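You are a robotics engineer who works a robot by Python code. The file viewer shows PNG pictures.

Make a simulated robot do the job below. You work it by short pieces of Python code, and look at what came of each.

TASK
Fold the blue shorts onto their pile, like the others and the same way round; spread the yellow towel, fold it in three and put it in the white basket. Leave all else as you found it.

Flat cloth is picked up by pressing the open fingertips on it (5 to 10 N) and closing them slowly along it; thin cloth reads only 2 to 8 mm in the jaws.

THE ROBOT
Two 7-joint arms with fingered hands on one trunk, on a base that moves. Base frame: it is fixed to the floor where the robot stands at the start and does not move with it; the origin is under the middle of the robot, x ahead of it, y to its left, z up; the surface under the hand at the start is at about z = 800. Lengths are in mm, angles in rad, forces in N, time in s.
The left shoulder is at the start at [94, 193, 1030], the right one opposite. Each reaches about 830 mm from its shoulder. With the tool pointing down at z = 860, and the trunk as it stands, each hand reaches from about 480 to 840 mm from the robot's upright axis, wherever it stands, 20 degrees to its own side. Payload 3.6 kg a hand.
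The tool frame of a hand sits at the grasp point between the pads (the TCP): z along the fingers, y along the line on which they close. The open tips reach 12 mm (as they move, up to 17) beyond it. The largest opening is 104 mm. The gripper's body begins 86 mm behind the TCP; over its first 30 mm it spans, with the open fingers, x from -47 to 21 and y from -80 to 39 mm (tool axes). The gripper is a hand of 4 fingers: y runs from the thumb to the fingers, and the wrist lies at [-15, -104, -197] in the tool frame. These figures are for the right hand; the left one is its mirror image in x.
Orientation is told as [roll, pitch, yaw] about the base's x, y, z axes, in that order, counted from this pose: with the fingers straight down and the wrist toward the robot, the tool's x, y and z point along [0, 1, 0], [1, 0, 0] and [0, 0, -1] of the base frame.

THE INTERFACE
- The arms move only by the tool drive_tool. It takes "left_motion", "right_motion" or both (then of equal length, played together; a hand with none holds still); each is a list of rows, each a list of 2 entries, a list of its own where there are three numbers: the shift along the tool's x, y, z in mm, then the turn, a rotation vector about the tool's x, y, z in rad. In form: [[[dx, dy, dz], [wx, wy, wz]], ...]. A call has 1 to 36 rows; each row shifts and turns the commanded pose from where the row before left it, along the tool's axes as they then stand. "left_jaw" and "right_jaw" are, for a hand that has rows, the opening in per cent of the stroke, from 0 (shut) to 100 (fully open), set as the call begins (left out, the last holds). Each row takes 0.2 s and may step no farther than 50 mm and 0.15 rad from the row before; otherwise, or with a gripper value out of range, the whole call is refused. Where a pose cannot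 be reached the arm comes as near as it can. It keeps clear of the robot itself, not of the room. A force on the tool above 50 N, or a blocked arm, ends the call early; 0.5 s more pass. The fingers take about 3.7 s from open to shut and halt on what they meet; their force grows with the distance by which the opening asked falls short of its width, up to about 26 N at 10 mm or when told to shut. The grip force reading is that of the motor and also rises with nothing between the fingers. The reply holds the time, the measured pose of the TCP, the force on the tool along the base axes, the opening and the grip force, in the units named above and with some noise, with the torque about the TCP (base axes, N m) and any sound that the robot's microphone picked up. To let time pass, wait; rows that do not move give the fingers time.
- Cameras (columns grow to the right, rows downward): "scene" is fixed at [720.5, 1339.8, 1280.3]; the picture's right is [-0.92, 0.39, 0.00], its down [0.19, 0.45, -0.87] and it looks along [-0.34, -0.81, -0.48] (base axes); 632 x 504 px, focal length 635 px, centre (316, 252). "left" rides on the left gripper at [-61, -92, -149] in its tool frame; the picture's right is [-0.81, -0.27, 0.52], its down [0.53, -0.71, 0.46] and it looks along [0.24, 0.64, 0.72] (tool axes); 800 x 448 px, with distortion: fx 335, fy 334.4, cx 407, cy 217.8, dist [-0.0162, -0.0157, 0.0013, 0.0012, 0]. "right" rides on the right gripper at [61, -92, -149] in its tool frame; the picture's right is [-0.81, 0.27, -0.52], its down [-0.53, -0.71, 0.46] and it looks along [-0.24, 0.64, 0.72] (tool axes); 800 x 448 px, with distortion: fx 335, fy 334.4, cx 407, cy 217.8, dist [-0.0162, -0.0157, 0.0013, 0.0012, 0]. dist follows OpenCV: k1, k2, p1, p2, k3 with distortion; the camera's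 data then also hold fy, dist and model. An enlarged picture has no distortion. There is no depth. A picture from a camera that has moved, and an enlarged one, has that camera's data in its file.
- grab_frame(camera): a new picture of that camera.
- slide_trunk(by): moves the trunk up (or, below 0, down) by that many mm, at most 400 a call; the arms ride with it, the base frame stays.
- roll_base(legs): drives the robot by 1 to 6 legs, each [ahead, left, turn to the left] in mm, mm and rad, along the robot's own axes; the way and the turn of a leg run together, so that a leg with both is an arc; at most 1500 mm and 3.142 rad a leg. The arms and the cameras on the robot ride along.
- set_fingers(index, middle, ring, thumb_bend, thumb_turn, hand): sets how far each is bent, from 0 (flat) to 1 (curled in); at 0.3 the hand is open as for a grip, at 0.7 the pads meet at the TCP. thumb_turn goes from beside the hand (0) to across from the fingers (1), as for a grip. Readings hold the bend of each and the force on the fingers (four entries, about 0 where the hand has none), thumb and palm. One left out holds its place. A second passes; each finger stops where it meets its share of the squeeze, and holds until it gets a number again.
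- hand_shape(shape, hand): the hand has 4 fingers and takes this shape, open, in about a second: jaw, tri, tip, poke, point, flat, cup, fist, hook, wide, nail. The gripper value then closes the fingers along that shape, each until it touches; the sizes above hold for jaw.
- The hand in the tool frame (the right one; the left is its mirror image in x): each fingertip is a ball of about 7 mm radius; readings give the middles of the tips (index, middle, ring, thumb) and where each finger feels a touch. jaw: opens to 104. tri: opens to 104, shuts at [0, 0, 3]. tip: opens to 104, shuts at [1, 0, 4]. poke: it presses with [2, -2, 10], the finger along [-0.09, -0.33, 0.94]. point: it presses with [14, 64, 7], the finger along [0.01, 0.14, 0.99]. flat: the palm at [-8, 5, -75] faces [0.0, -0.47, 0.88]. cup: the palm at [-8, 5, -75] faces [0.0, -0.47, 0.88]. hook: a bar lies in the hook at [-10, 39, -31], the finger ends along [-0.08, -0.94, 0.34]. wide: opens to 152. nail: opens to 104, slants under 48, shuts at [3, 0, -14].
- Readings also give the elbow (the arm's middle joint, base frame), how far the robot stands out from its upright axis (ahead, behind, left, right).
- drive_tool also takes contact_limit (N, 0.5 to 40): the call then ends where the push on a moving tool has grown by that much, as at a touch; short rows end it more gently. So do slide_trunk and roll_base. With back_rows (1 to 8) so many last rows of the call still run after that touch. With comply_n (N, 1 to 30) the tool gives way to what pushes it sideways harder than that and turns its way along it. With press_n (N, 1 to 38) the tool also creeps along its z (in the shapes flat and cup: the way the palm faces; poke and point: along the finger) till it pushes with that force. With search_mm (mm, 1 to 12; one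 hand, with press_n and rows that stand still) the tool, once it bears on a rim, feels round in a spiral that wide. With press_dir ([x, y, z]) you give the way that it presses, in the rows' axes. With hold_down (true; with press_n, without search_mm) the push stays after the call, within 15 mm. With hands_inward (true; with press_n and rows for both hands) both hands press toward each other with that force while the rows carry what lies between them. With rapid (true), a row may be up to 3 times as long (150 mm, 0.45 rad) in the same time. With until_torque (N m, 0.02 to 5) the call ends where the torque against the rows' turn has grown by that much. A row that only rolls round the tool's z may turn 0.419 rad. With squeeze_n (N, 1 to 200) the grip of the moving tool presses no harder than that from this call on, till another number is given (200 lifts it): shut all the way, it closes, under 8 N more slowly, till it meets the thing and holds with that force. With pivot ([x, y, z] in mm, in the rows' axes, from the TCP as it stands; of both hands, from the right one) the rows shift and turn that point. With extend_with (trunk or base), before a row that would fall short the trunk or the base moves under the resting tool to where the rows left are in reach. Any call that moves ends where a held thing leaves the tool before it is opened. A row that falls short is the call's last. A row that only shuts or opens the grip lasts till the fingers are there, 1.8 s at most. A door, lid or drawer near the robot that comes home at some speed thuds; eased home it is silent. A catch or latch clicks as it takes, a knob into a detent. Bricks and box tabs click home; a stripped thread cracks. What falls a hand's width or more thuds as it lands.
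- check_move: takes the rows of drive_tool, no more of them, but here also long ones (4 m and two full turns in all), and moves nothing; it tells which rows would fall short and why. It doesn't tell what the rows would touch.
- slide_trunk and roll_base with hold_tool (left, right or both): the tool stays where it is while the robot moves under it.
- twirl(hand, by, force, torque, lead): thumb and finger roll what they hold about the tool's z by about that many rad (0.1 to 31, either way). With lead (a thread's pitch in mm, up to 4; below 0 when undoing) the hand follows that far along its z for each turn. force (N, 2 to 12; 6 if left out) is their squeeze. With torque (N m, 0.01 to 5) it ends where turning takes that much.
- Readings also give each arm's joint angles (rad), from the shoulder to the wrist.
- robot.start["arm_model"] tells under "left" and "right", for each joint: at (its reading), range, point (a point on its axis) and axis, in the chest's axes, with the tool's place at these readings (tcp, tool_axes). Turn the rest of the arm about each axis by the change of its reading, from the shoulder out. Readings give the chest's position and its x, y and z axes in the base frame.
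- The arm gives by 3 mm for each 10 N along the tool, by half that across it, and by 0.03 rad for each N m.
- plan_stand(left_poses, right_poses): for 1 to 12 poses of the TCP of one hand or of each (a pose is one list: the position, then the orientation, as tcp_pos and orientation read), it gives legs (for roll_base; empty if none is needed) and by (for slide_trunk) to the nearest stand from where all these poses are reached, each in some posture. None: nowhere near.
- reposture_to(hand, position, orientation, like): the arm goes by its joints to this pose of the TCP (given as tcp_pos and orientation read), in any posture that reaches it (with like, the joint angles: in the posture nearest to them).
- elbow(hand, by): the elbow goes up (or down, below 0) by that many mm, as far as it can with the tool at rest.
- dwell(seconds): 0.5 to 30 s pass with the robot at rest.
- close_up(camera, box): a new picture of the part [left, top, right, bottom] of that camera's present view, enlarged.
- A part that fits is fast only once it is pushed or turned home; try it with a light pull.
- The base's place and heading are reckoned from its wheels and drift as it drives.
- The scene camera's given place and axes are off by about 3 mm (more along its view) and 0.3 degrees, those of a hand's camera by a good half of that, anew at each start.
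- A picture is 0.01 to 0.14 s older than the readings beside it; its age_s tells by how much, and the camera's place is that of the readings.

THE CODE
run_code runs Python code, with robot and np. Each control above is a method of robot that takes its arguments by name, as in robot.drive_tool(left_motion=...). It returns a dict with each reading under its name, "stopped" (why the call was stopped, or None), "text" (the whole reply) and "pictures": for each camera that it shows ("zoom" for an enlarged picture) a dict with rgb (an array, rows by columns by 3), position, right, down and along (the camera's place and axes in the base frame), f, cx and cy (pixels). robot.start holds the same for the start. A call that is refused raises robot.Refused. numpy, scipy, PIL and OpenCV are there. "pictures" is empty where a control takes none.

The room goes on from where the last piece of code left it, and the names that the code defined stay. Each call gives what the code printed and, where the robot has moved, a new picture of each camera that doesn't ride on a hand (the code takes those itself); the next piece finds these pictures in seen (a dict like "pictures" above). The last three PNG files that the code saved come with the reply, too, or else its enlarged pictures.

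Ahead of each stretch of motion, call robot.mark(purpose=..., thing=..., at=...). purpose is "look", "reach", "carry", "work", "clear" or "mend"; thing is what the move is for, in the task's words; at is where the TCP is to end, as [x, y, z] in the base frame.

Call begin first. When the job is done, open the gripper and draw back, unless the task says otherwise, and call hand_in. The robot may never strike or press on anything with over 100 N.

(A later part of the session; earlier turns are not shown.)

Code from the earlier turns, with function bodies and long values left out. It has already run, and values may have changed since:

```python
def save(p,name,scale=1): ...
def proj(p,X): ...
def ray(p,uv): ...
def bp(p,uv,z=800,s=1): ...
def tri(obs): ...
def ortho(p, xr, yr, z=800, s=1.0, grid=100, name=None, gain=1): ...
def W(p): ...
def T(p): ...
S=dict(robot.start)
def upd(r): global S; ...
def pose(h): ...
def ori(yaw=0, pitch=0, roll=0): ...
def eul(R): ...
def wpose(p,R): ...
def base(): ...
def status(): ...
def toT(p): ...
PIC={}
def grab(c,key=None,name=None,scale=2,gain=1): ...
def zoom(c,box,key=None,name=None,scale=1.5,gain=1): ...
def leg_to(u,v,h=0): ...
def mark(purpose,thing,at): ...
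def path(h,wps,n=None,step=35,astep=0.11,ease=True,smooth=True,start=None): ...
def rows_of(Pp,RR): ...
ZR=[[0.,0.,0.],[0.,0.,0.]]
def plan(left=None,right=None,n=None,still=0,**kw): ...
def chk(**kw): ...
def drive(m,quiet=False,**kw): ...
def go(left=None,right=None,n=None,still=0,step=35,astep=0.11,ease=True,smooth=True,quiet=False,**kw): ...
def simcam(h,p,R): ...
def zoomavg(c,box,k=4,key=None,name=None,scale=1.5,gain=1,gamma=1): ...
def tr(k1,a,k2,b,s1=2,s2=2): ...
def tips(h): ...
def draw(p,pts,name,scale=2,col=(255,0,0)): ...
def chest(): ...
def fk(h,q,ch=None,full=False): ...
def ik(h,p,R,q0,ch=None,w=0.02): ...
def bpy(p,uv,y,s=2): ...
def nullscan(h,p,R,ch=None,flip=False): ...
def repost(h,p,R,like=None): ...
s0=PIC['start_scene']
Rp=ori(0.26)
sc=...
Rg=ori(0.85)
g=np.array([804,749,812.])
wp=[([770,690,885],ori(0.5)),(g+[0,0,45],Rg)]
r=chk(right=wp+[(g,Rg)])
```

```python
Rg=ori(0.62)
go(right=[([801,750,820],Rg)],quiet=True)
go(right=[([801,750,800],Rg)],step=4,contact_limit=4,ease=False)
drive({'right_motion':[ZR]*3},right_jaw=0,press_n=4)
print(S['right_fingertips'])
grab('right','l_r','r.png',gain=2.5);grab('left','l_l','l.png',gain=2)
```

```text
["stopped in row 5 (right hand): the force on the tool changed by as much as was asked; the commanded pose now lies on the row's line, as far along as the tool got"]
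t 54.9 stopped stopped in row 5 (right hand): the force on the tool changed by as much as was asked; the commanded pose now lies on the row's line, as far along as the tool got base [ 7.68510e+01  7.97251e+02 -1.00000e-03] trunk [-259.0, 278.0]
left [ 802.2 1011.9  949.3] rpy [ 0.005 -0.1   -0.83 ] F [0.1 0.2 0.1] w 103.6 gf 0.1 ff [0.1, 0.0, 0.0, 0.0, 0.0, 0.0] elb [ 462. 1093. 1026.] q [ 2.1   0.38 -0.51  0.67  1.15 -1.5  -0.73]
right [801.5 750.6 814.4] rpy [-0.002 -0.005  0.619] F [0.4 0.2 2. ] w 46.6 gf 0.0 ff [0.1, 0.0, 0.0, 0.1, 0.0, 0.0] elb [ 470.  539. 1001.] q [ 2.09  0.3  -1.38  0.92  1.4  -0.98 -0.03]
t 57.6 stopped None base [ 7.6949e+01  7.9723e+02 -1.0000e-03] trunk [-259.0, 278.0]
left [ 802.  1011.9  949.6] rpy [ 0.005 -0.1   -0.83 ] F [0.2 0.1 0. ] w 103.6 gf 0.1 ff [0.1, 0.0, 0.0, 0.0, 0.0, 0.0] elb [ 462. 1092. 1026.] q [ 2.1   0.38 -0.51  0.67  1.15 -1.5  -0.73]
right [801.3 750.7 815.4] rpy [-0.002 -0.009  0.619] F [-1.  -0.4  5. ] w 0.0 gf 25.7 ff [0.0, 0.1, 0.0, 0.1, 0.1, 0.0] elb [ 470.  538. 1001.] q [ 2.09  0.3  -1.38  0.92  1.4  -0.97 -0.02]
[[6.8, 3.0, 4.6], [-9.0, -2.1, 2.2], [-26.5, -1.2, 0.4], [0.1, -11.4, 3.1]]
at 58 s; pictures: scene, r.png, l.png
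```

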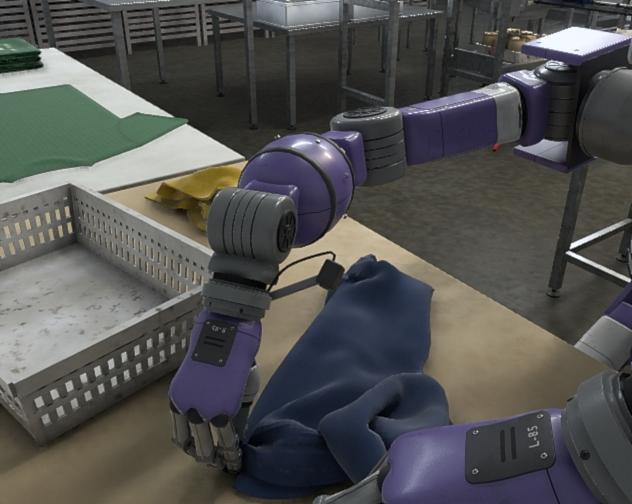

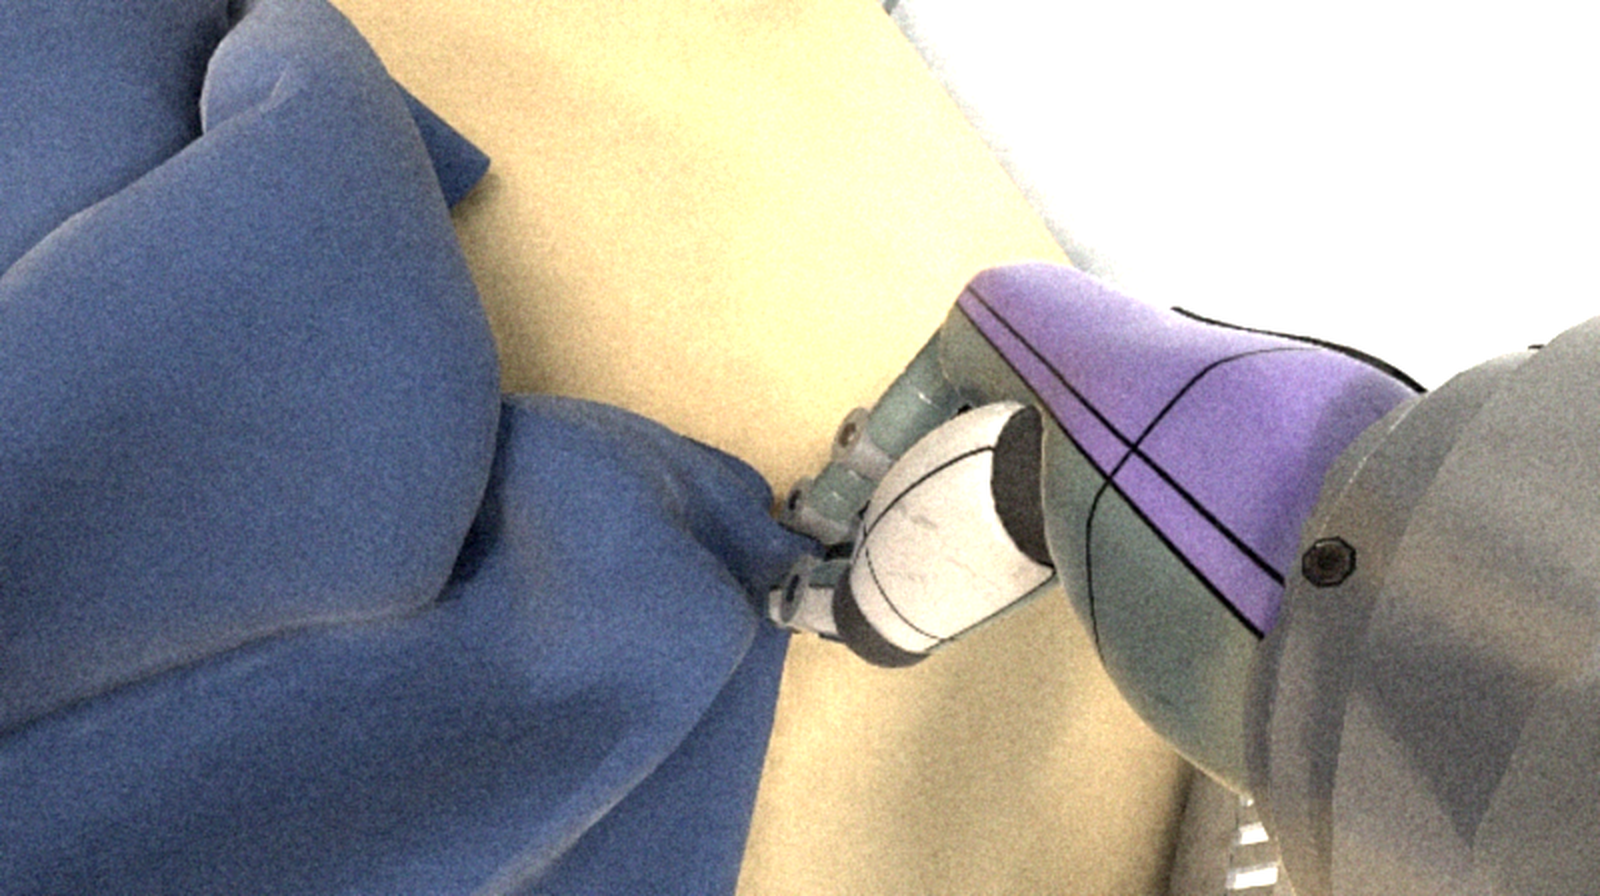

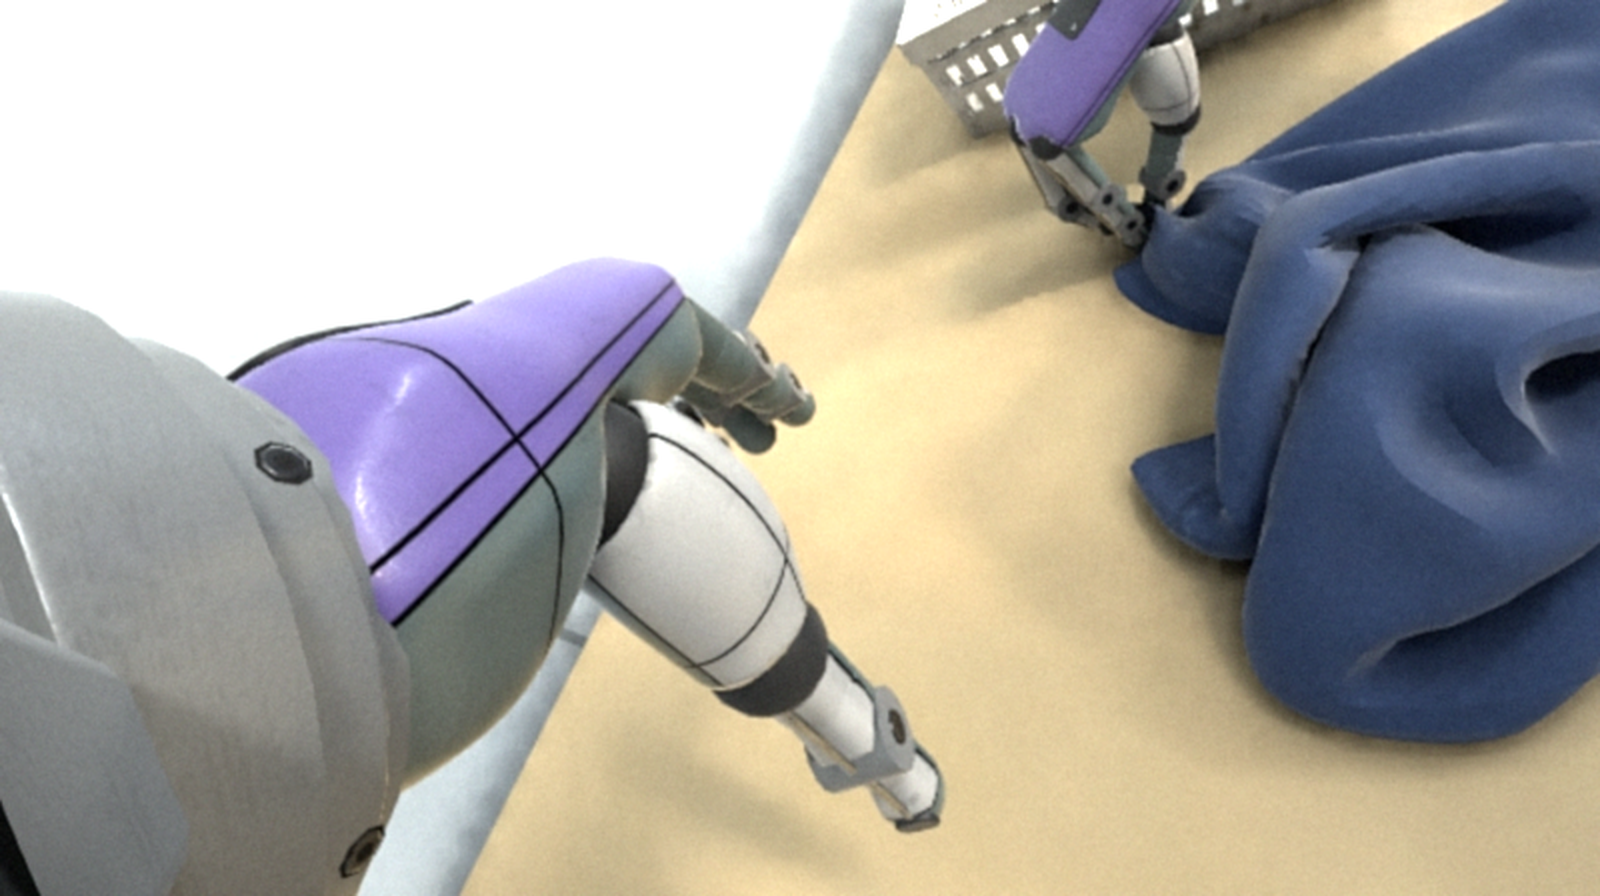

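```python
mark('work','blue shorts',[750,700,980])
go(right=[([798,747,860],Rg),([750,700,980],ori(0.45))],step=22)
grab('right','m_r','r.png',gain=2.5);grab('left','m_l','l.png',gain=2)
p=zoomavg('scene',[200,230,480,504],key='m_s',name='z1.png',scale=2,gain=2.5)
```

```text
t 60.1 stopped None base [ 7.68510e+01  7.97251e+02 -1.00000e-03] trunk [-259.0, 278.0]
left [ 802.5 1012.   949.2] rpy [ 0.005 -0.1   -0.83 ] F [0.3 0.1 0. ] w 103.6 gf 0.0 ff [0.1, 0.1, 0.0, 0.0, 0.1, 0.1] elb [ 462. 1092. 1027.] q [ 2.1   0.38 -0.51  0.67  1.15 -1.49 -0.73]
right [750.7 699.7 976.9] rpy [0.    0.009 0.453] F [-0.2  0.1 -1.1] w 0.0 gf 26.0 ff [0.0, 0.0, 0.0, 0.0, 0.1, 0.1] elb [ 447.  477. 1078.] q [ 2.34  0.51 -1.31  1.25  1.4  -1.3   0.3 ]
at 60 s; pictures: scene, r.png, l.png, z1.png
```

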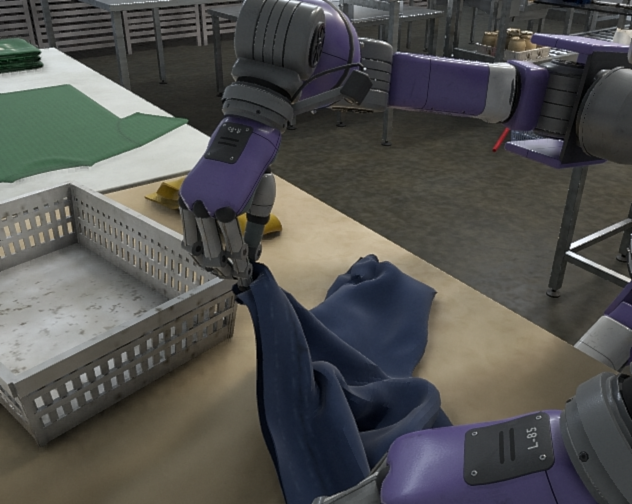

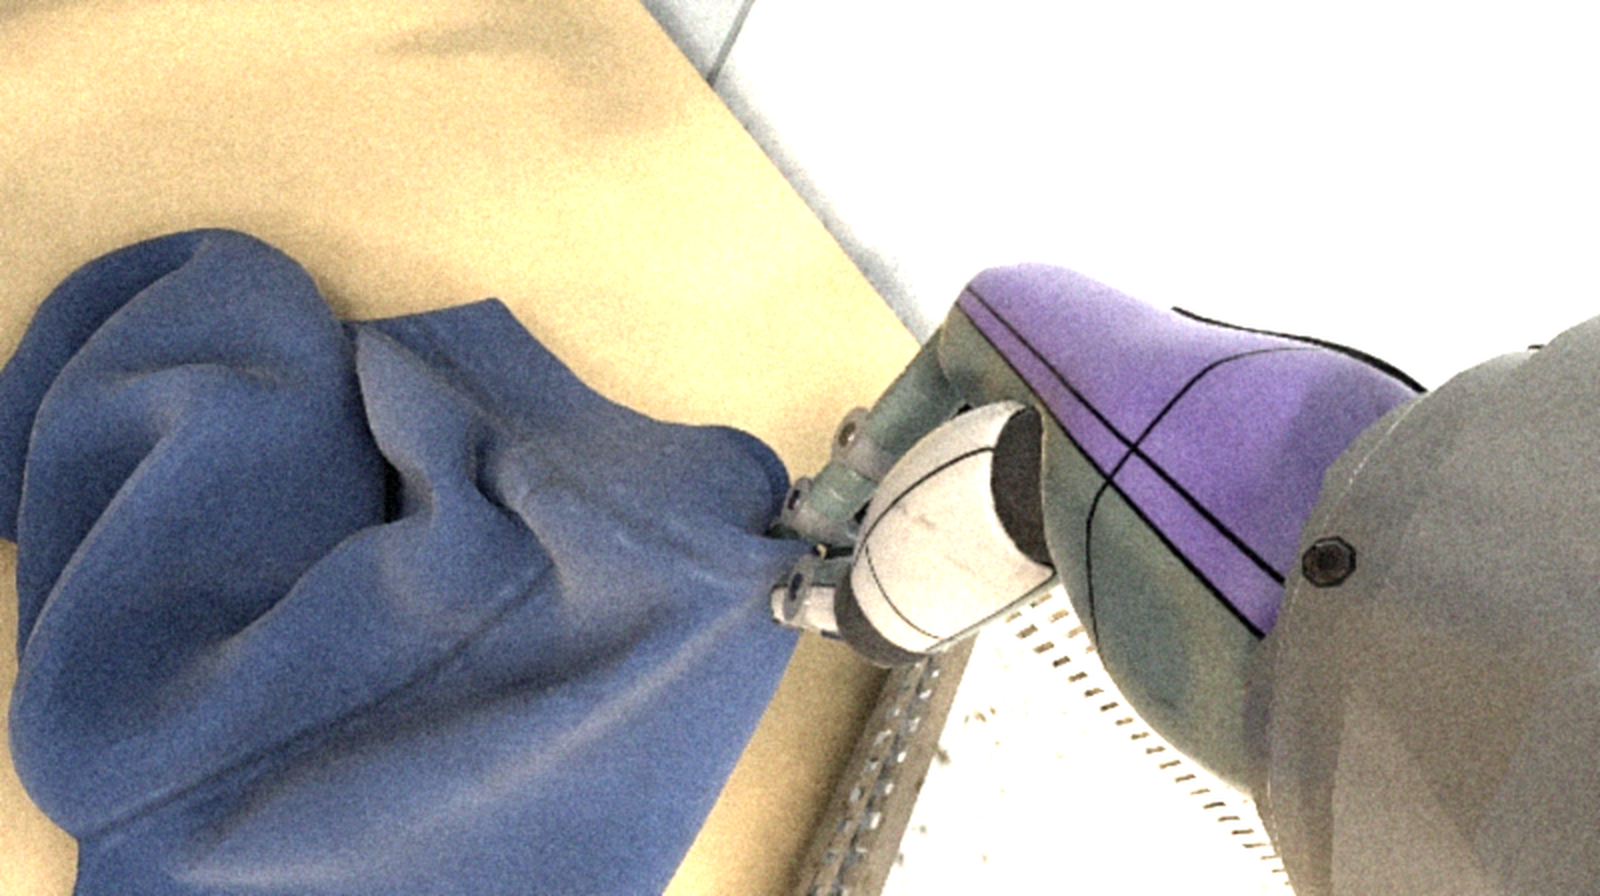

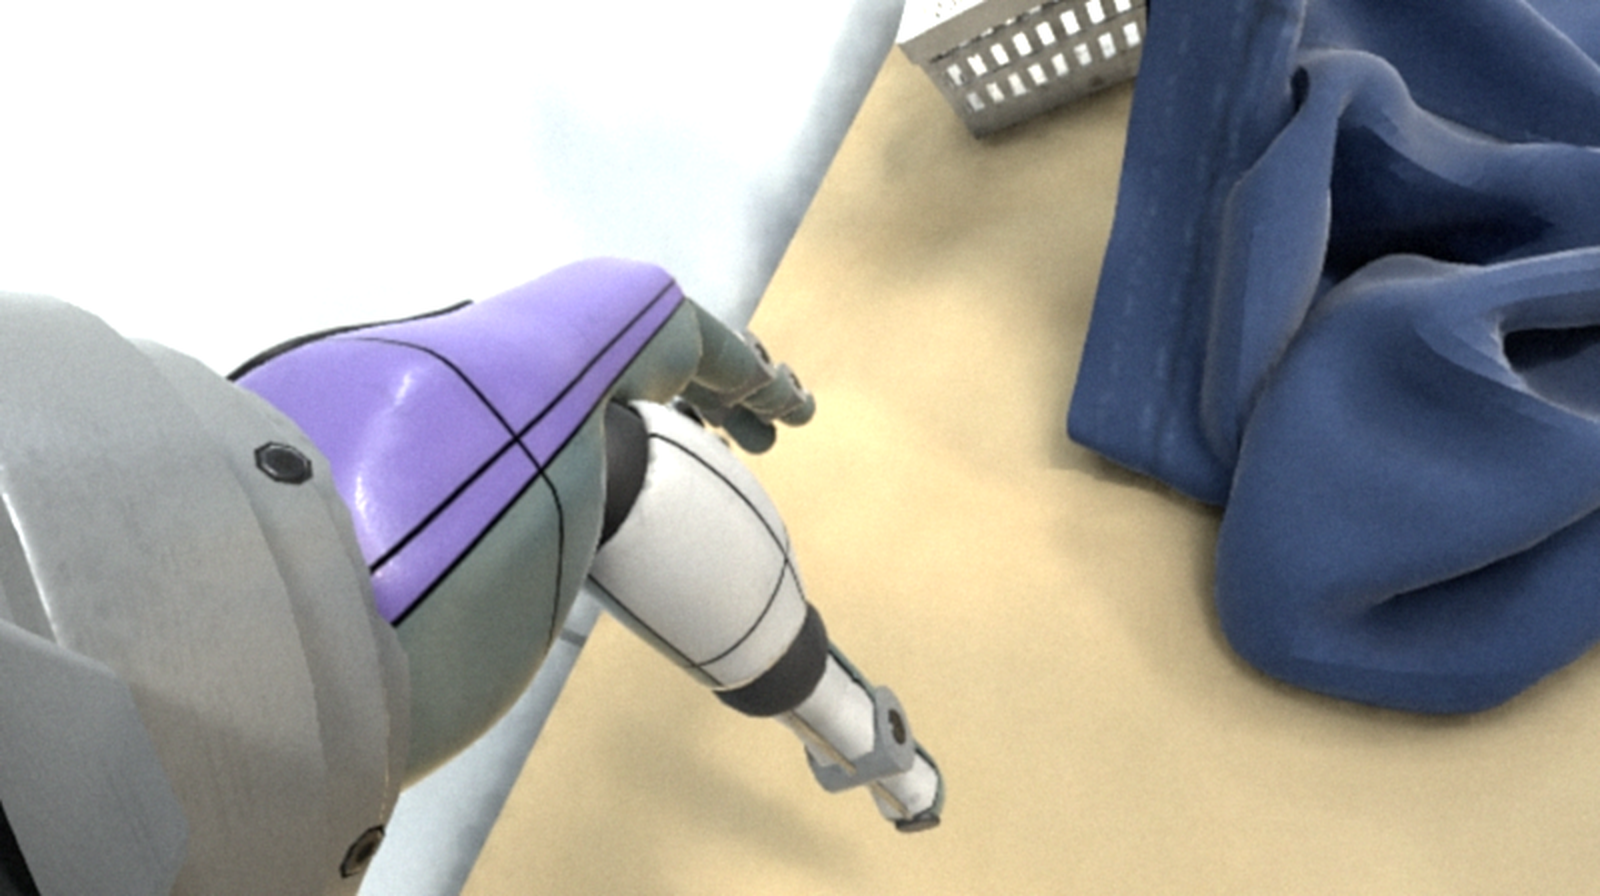

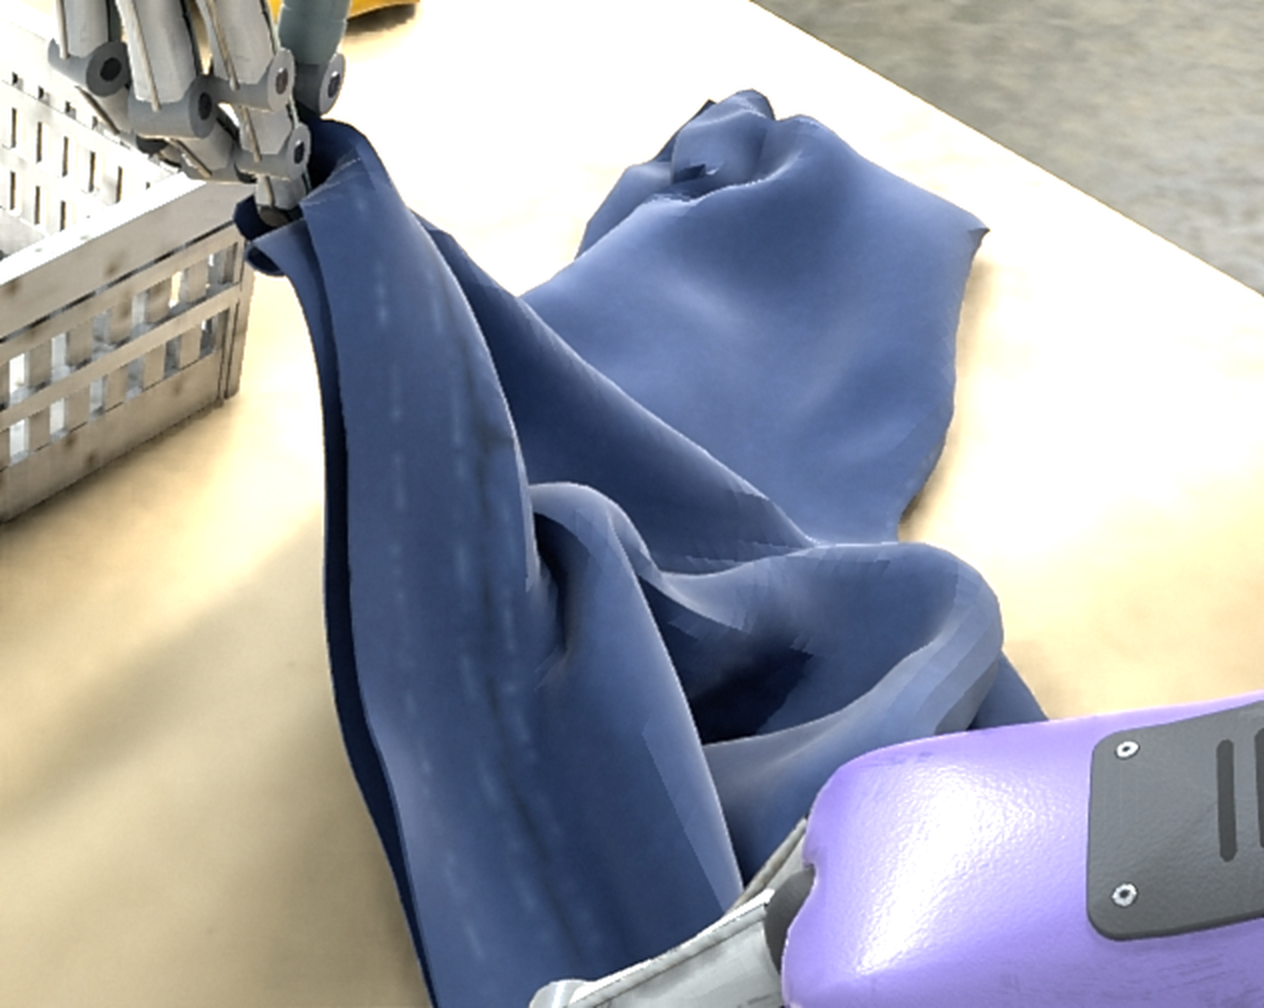

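```python
p=zoomavg('scene',[215,245,315,345],key='m_s2',name='z1.png',scale=1.6,gain=3.5)
p=zoomavg('right',[0,130,430,448],key='m_rz',name='z2.png',scale=2,gain=3.3,k=8)
p=zoomavg('left',[510,100,680,280],key='m_lz',name='z3.png',scale=2,gain=3)
print(tr('m_r',(497,298),'m_l',(1068,436)),tr('m_r',(345,322),'m_l',(1222,505)))
```

```text
([805.0, 892.0, 823.0], 1.2) ([741.0, 912.0, 808.0], 0.8)
at 60 s; pictures: z1.png, z2.png, z3.png
```

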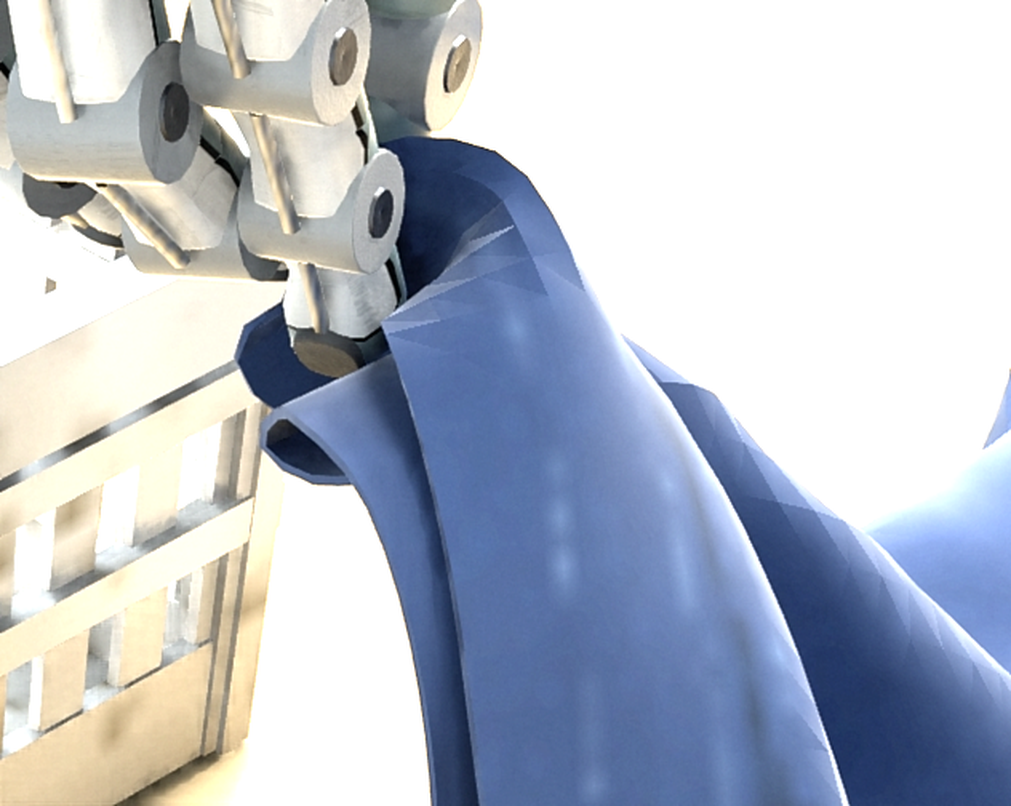

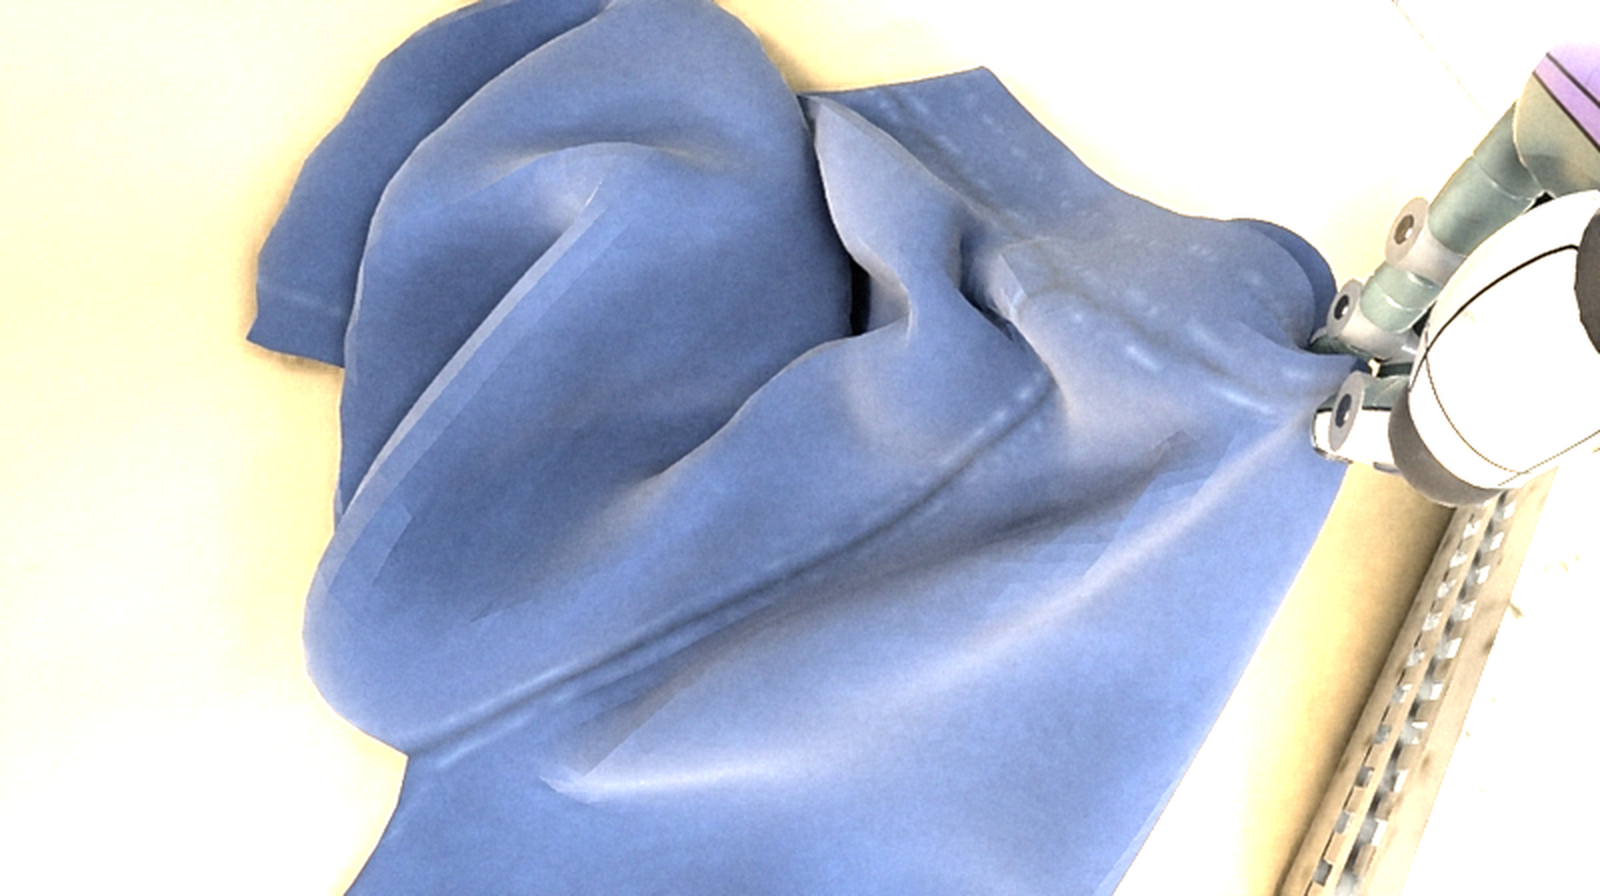

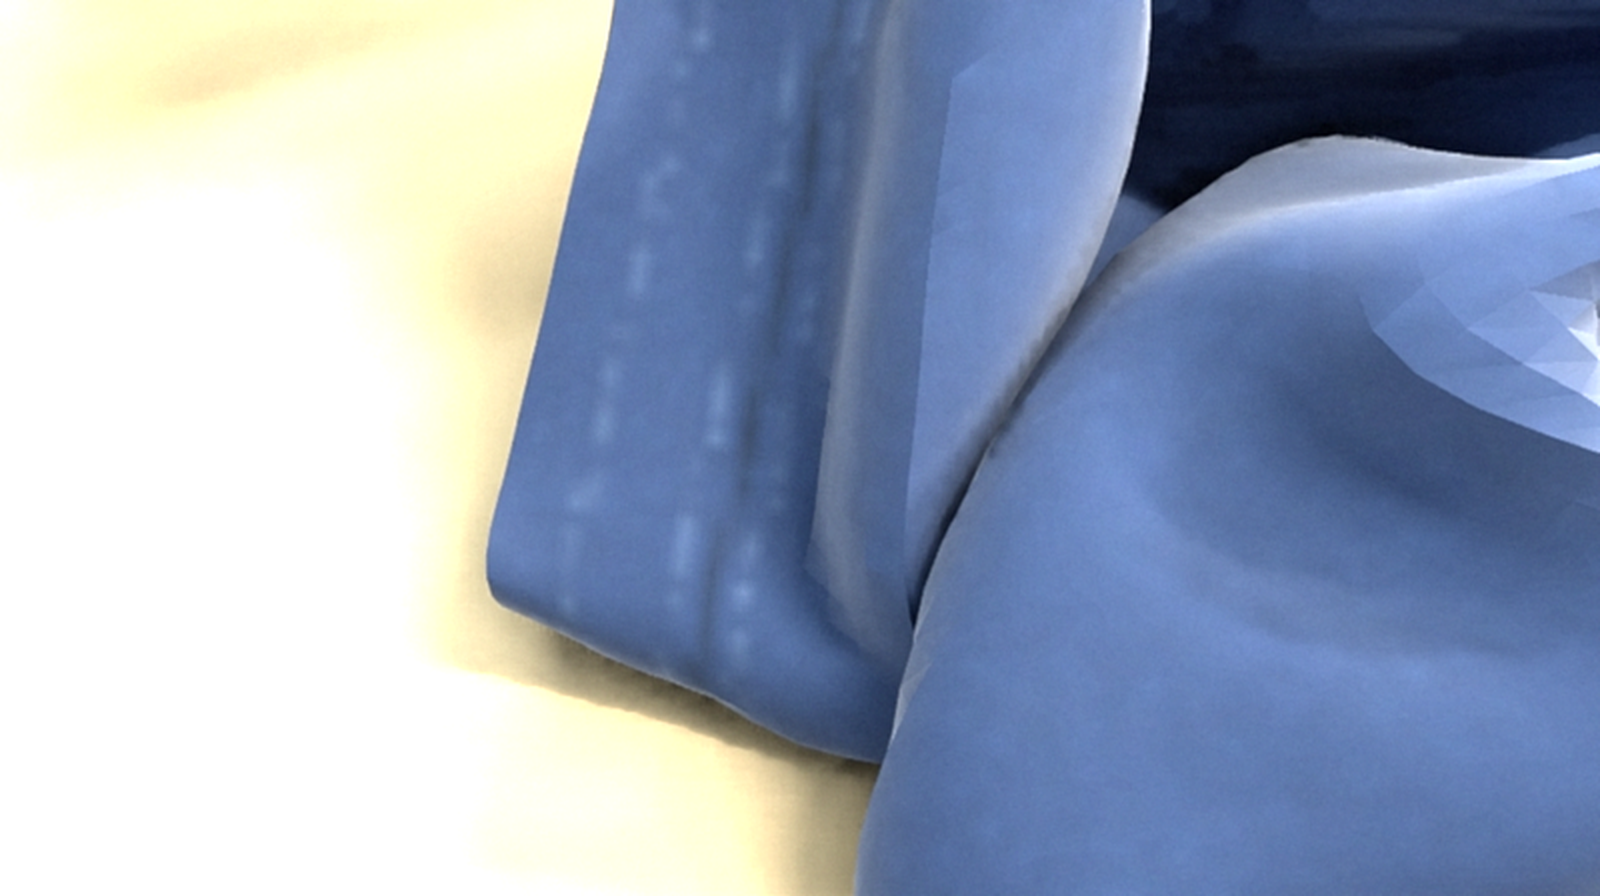

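```python
Rg=ori(-0.3); g=np.array([782,886,812.])
wp=[([795,930,905],ori(-0.5)),(g+[0,2,55],Rg)]
r=chk(left=wp+[(g,Rg)])
if 'every row' in r['text']:
    mark('reach','blue shorts',g)
    go(left=wp,left_jaw=45,step=25)
    p=zoomavg('left',[330,150,600,420],key='n_lz',gain=3)
    draw(p,[g+Rg@np.array(t) for t in S['left_fingertips']],'z1.png')
```

```text
9 rows: every row is in reach
left fingertips at the last pose, as now bent (base frame): [[630.0, 1023.0, 809.0], [633.0, 1040.0, 808.0], [635.0, 1057.0, 812.0], [514.0, 1039.0, 810.0]]
t 62.5 stopped None base [ 7.68510e+01  7.97251e+02 -1.00000e-03] trunk [-259.0, 278.0]
left [781.7 888.  866.8] rpy [ 0.004 -0.002 -0.294] F [0.1 0.1 0. ] w 47.4 gf 0.0 ff [0.0, 0.1, 0.0, 0.0, 0.0, 0.0] elb [ 457. 1057.  939.] q [ 1.82  0.28 -0.69  1.23  0.7  -1.46  0.26]
right [750.9 699.6 977.1] rpy [0.    0.009 0.453] F [ 0.   0.1 -1.1] w 0.0 gf 26.4 ff [0.0, 0.0, 0.0, 0.0, 0.0, 0.1] elb [ 447.  477. 1078.] q [ 2.34  0.51 -1.31  1.25  1.4  -1.3   0.29]
at 63 s; pictures: scene, z1.png
```

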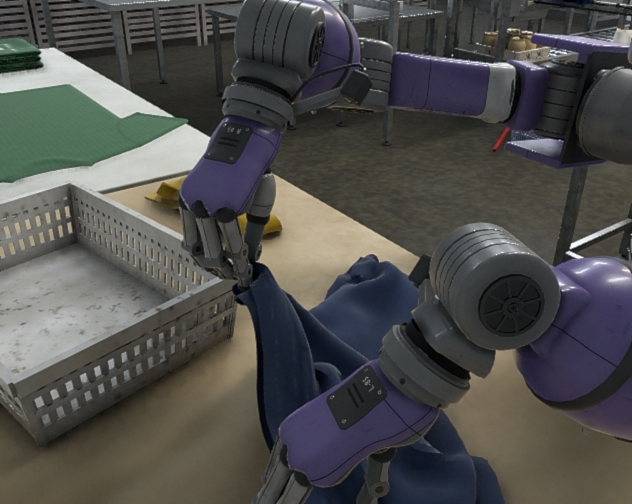

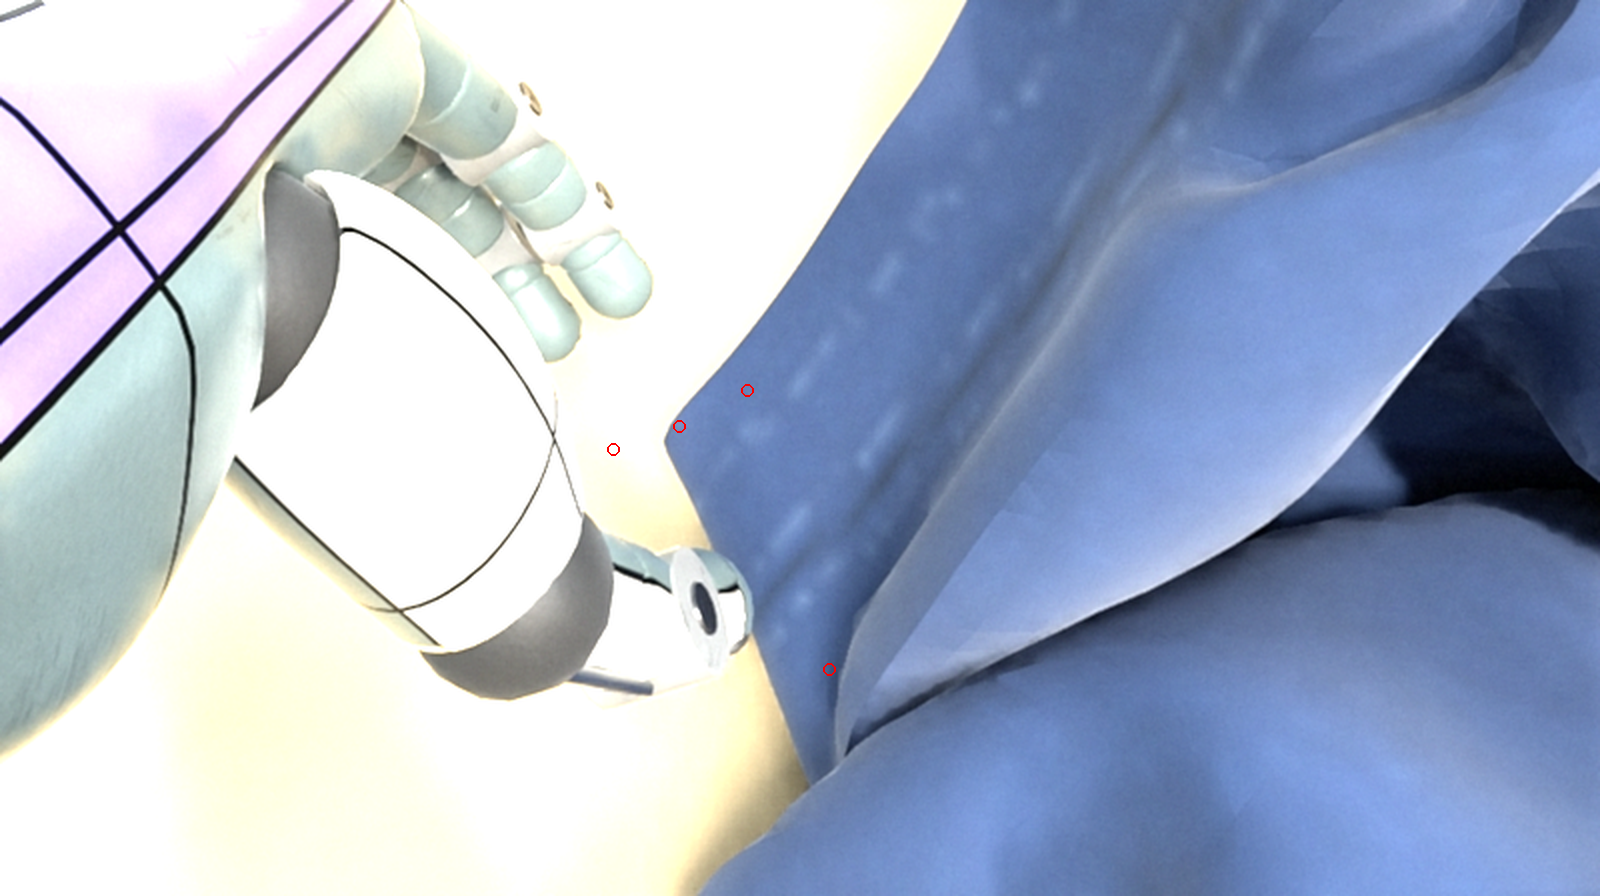

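```python
go(left=[([785,885,824],Rg)],quiet=True)
go(left=[([785,885,804],Rg)],step=4,contact_limit=4,ease=False,quiet=True);print(pose('left')[0])
drive({'left_motion':[ZR]*3},left_jaw=0,press_n=4)
print(S['left_fingertips'])
grab('left','o_l','l.png',gain=2.5)
```

```text
["stopped in row 5 (left hand): the force on the tool changed by as much as was asked; the commanded pose now lies on the row's line, as far along as the tool got"]
[785.07116551 884.61975734 814.1       ]
t 68.2 stopped None base [ 7.68510e+01  7.97251e+02 -1.00000e-03] trunk [-260.0, 277.0]
left [785.3 885.2 813.4] rpy [ 0.004 -0.002 -0.304] F [ 1.8 -3.4  3.7] w 0.0 gf 26.5 ff [0.0, 0.1, 0.0, 0.1, 0.0, 0.1] elb [ 448. 1055.  913.] q [ 1.73  0.27 -0.7   1.2   0.66 -1.36  0.23]
right [750.6 699.5 977.3] rpy [0.    0.009 0.453] F [-0.2  0.3 -1.3] w 0.0 gf 25.7 ff [0.0, 0.1, 0.0, 0.0, 0.1, 0.0] elb [ 447.  477. 1078.] q [ 2.34  0.51 -1.31  1.25  1.4  -1.3   0.29]
[[-5.3, 1.9, 3.6], [10.3, 3.4, 3.5], [26.4, -0.1, 1.2], [0.1, -8.4, 1.9]]
at 68 s; pictures: scene, l.png
```

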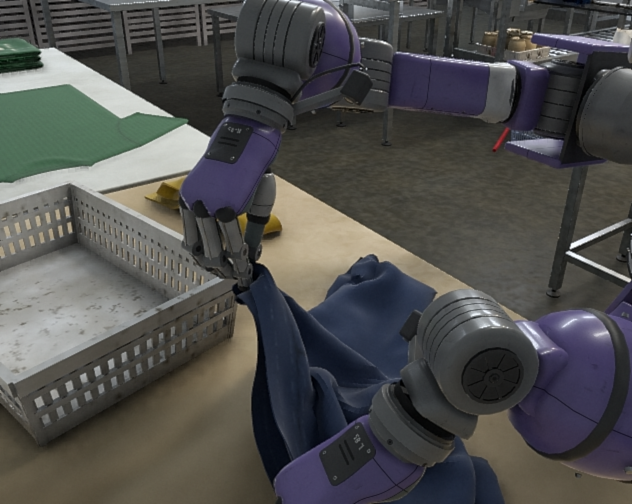

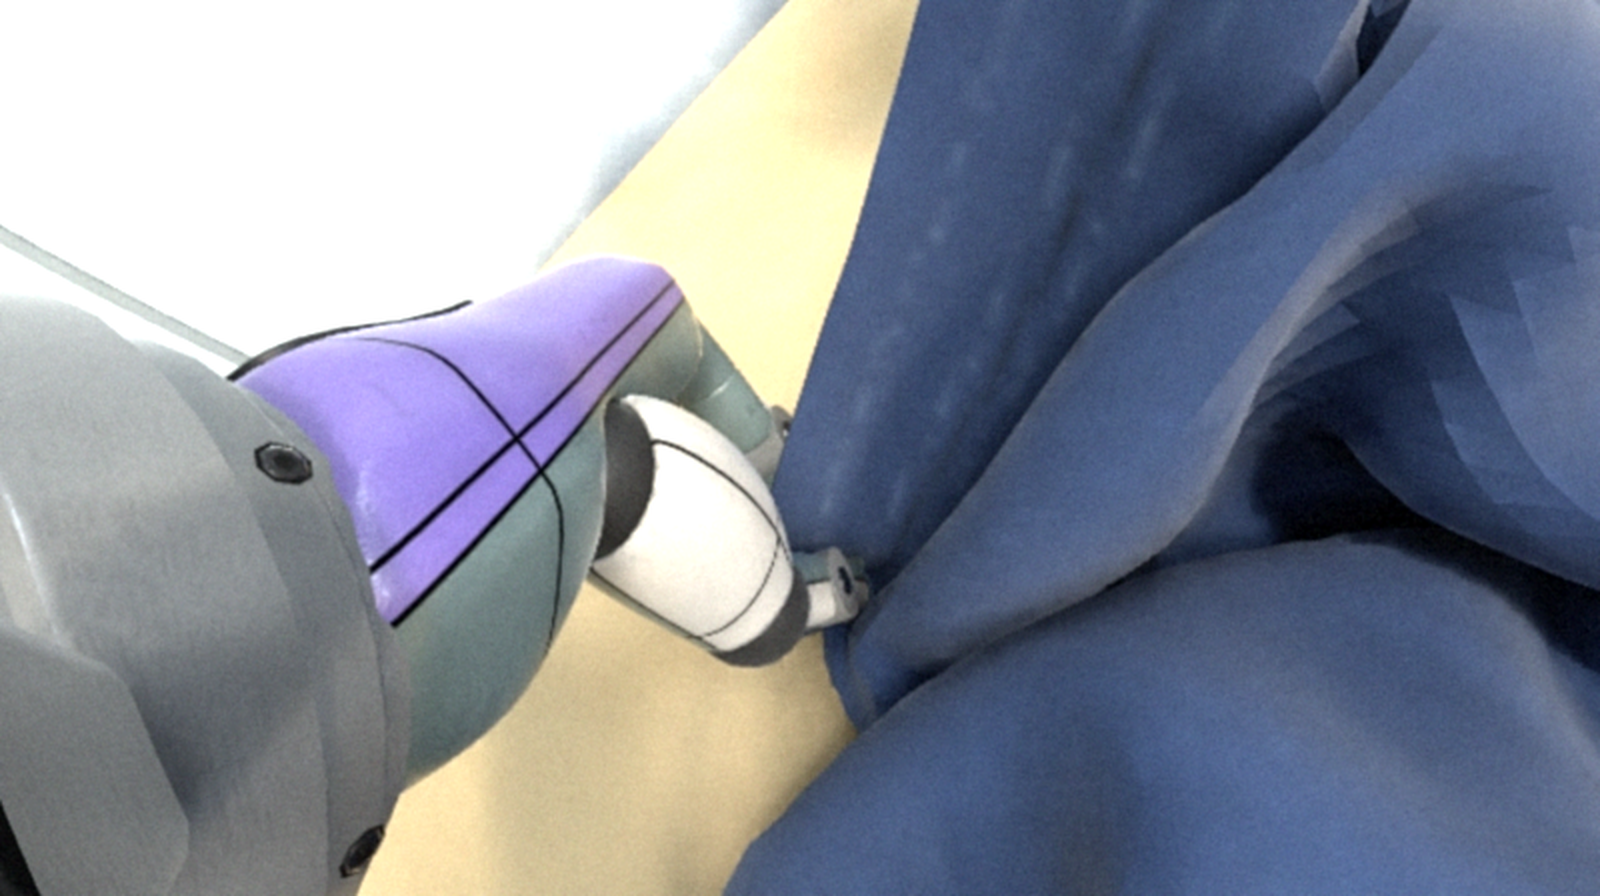

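```python
status()
grab('left','o_l','l.png',gain=2.2);grab('right','o_r','r.png',gain=2.5);grab('scene','o_s','s.png',gain=1.5)
```

```text
t 68.2 stopped None base [ 7.68510e+01  7.97251e+02 -1.00000e-03] trunk [-260.0, 277.0]
left [785.3 885.2 813.4] rpy [ 0.004 -0.002 -0.304] F [ 1.8 -3.4  3.7] w 0.0 gf 26.5 ff [0.0, 0.1, 0.0, 0.1, 0.0, 0.1] elb [ 448. 1055.  913.] q [ 1.73  0.27 -0.7   1.2   0.66 -1.36  0.23]
right [750.6 699.5 977.3] rpy [0.    0.009 0.453] F [-0.2  0.3 -1.3] w 0.0 gf 25.7 ff [0.0, 0.1, 0.0, 0.0, 0.1, 0.0] elb [ 447.  477. 1078.] q [ 2.34  0.51 -1.31  1.25  1.4  -1.3   0.29]
at 71 s; pictures: l.png, r.png, s.png
```

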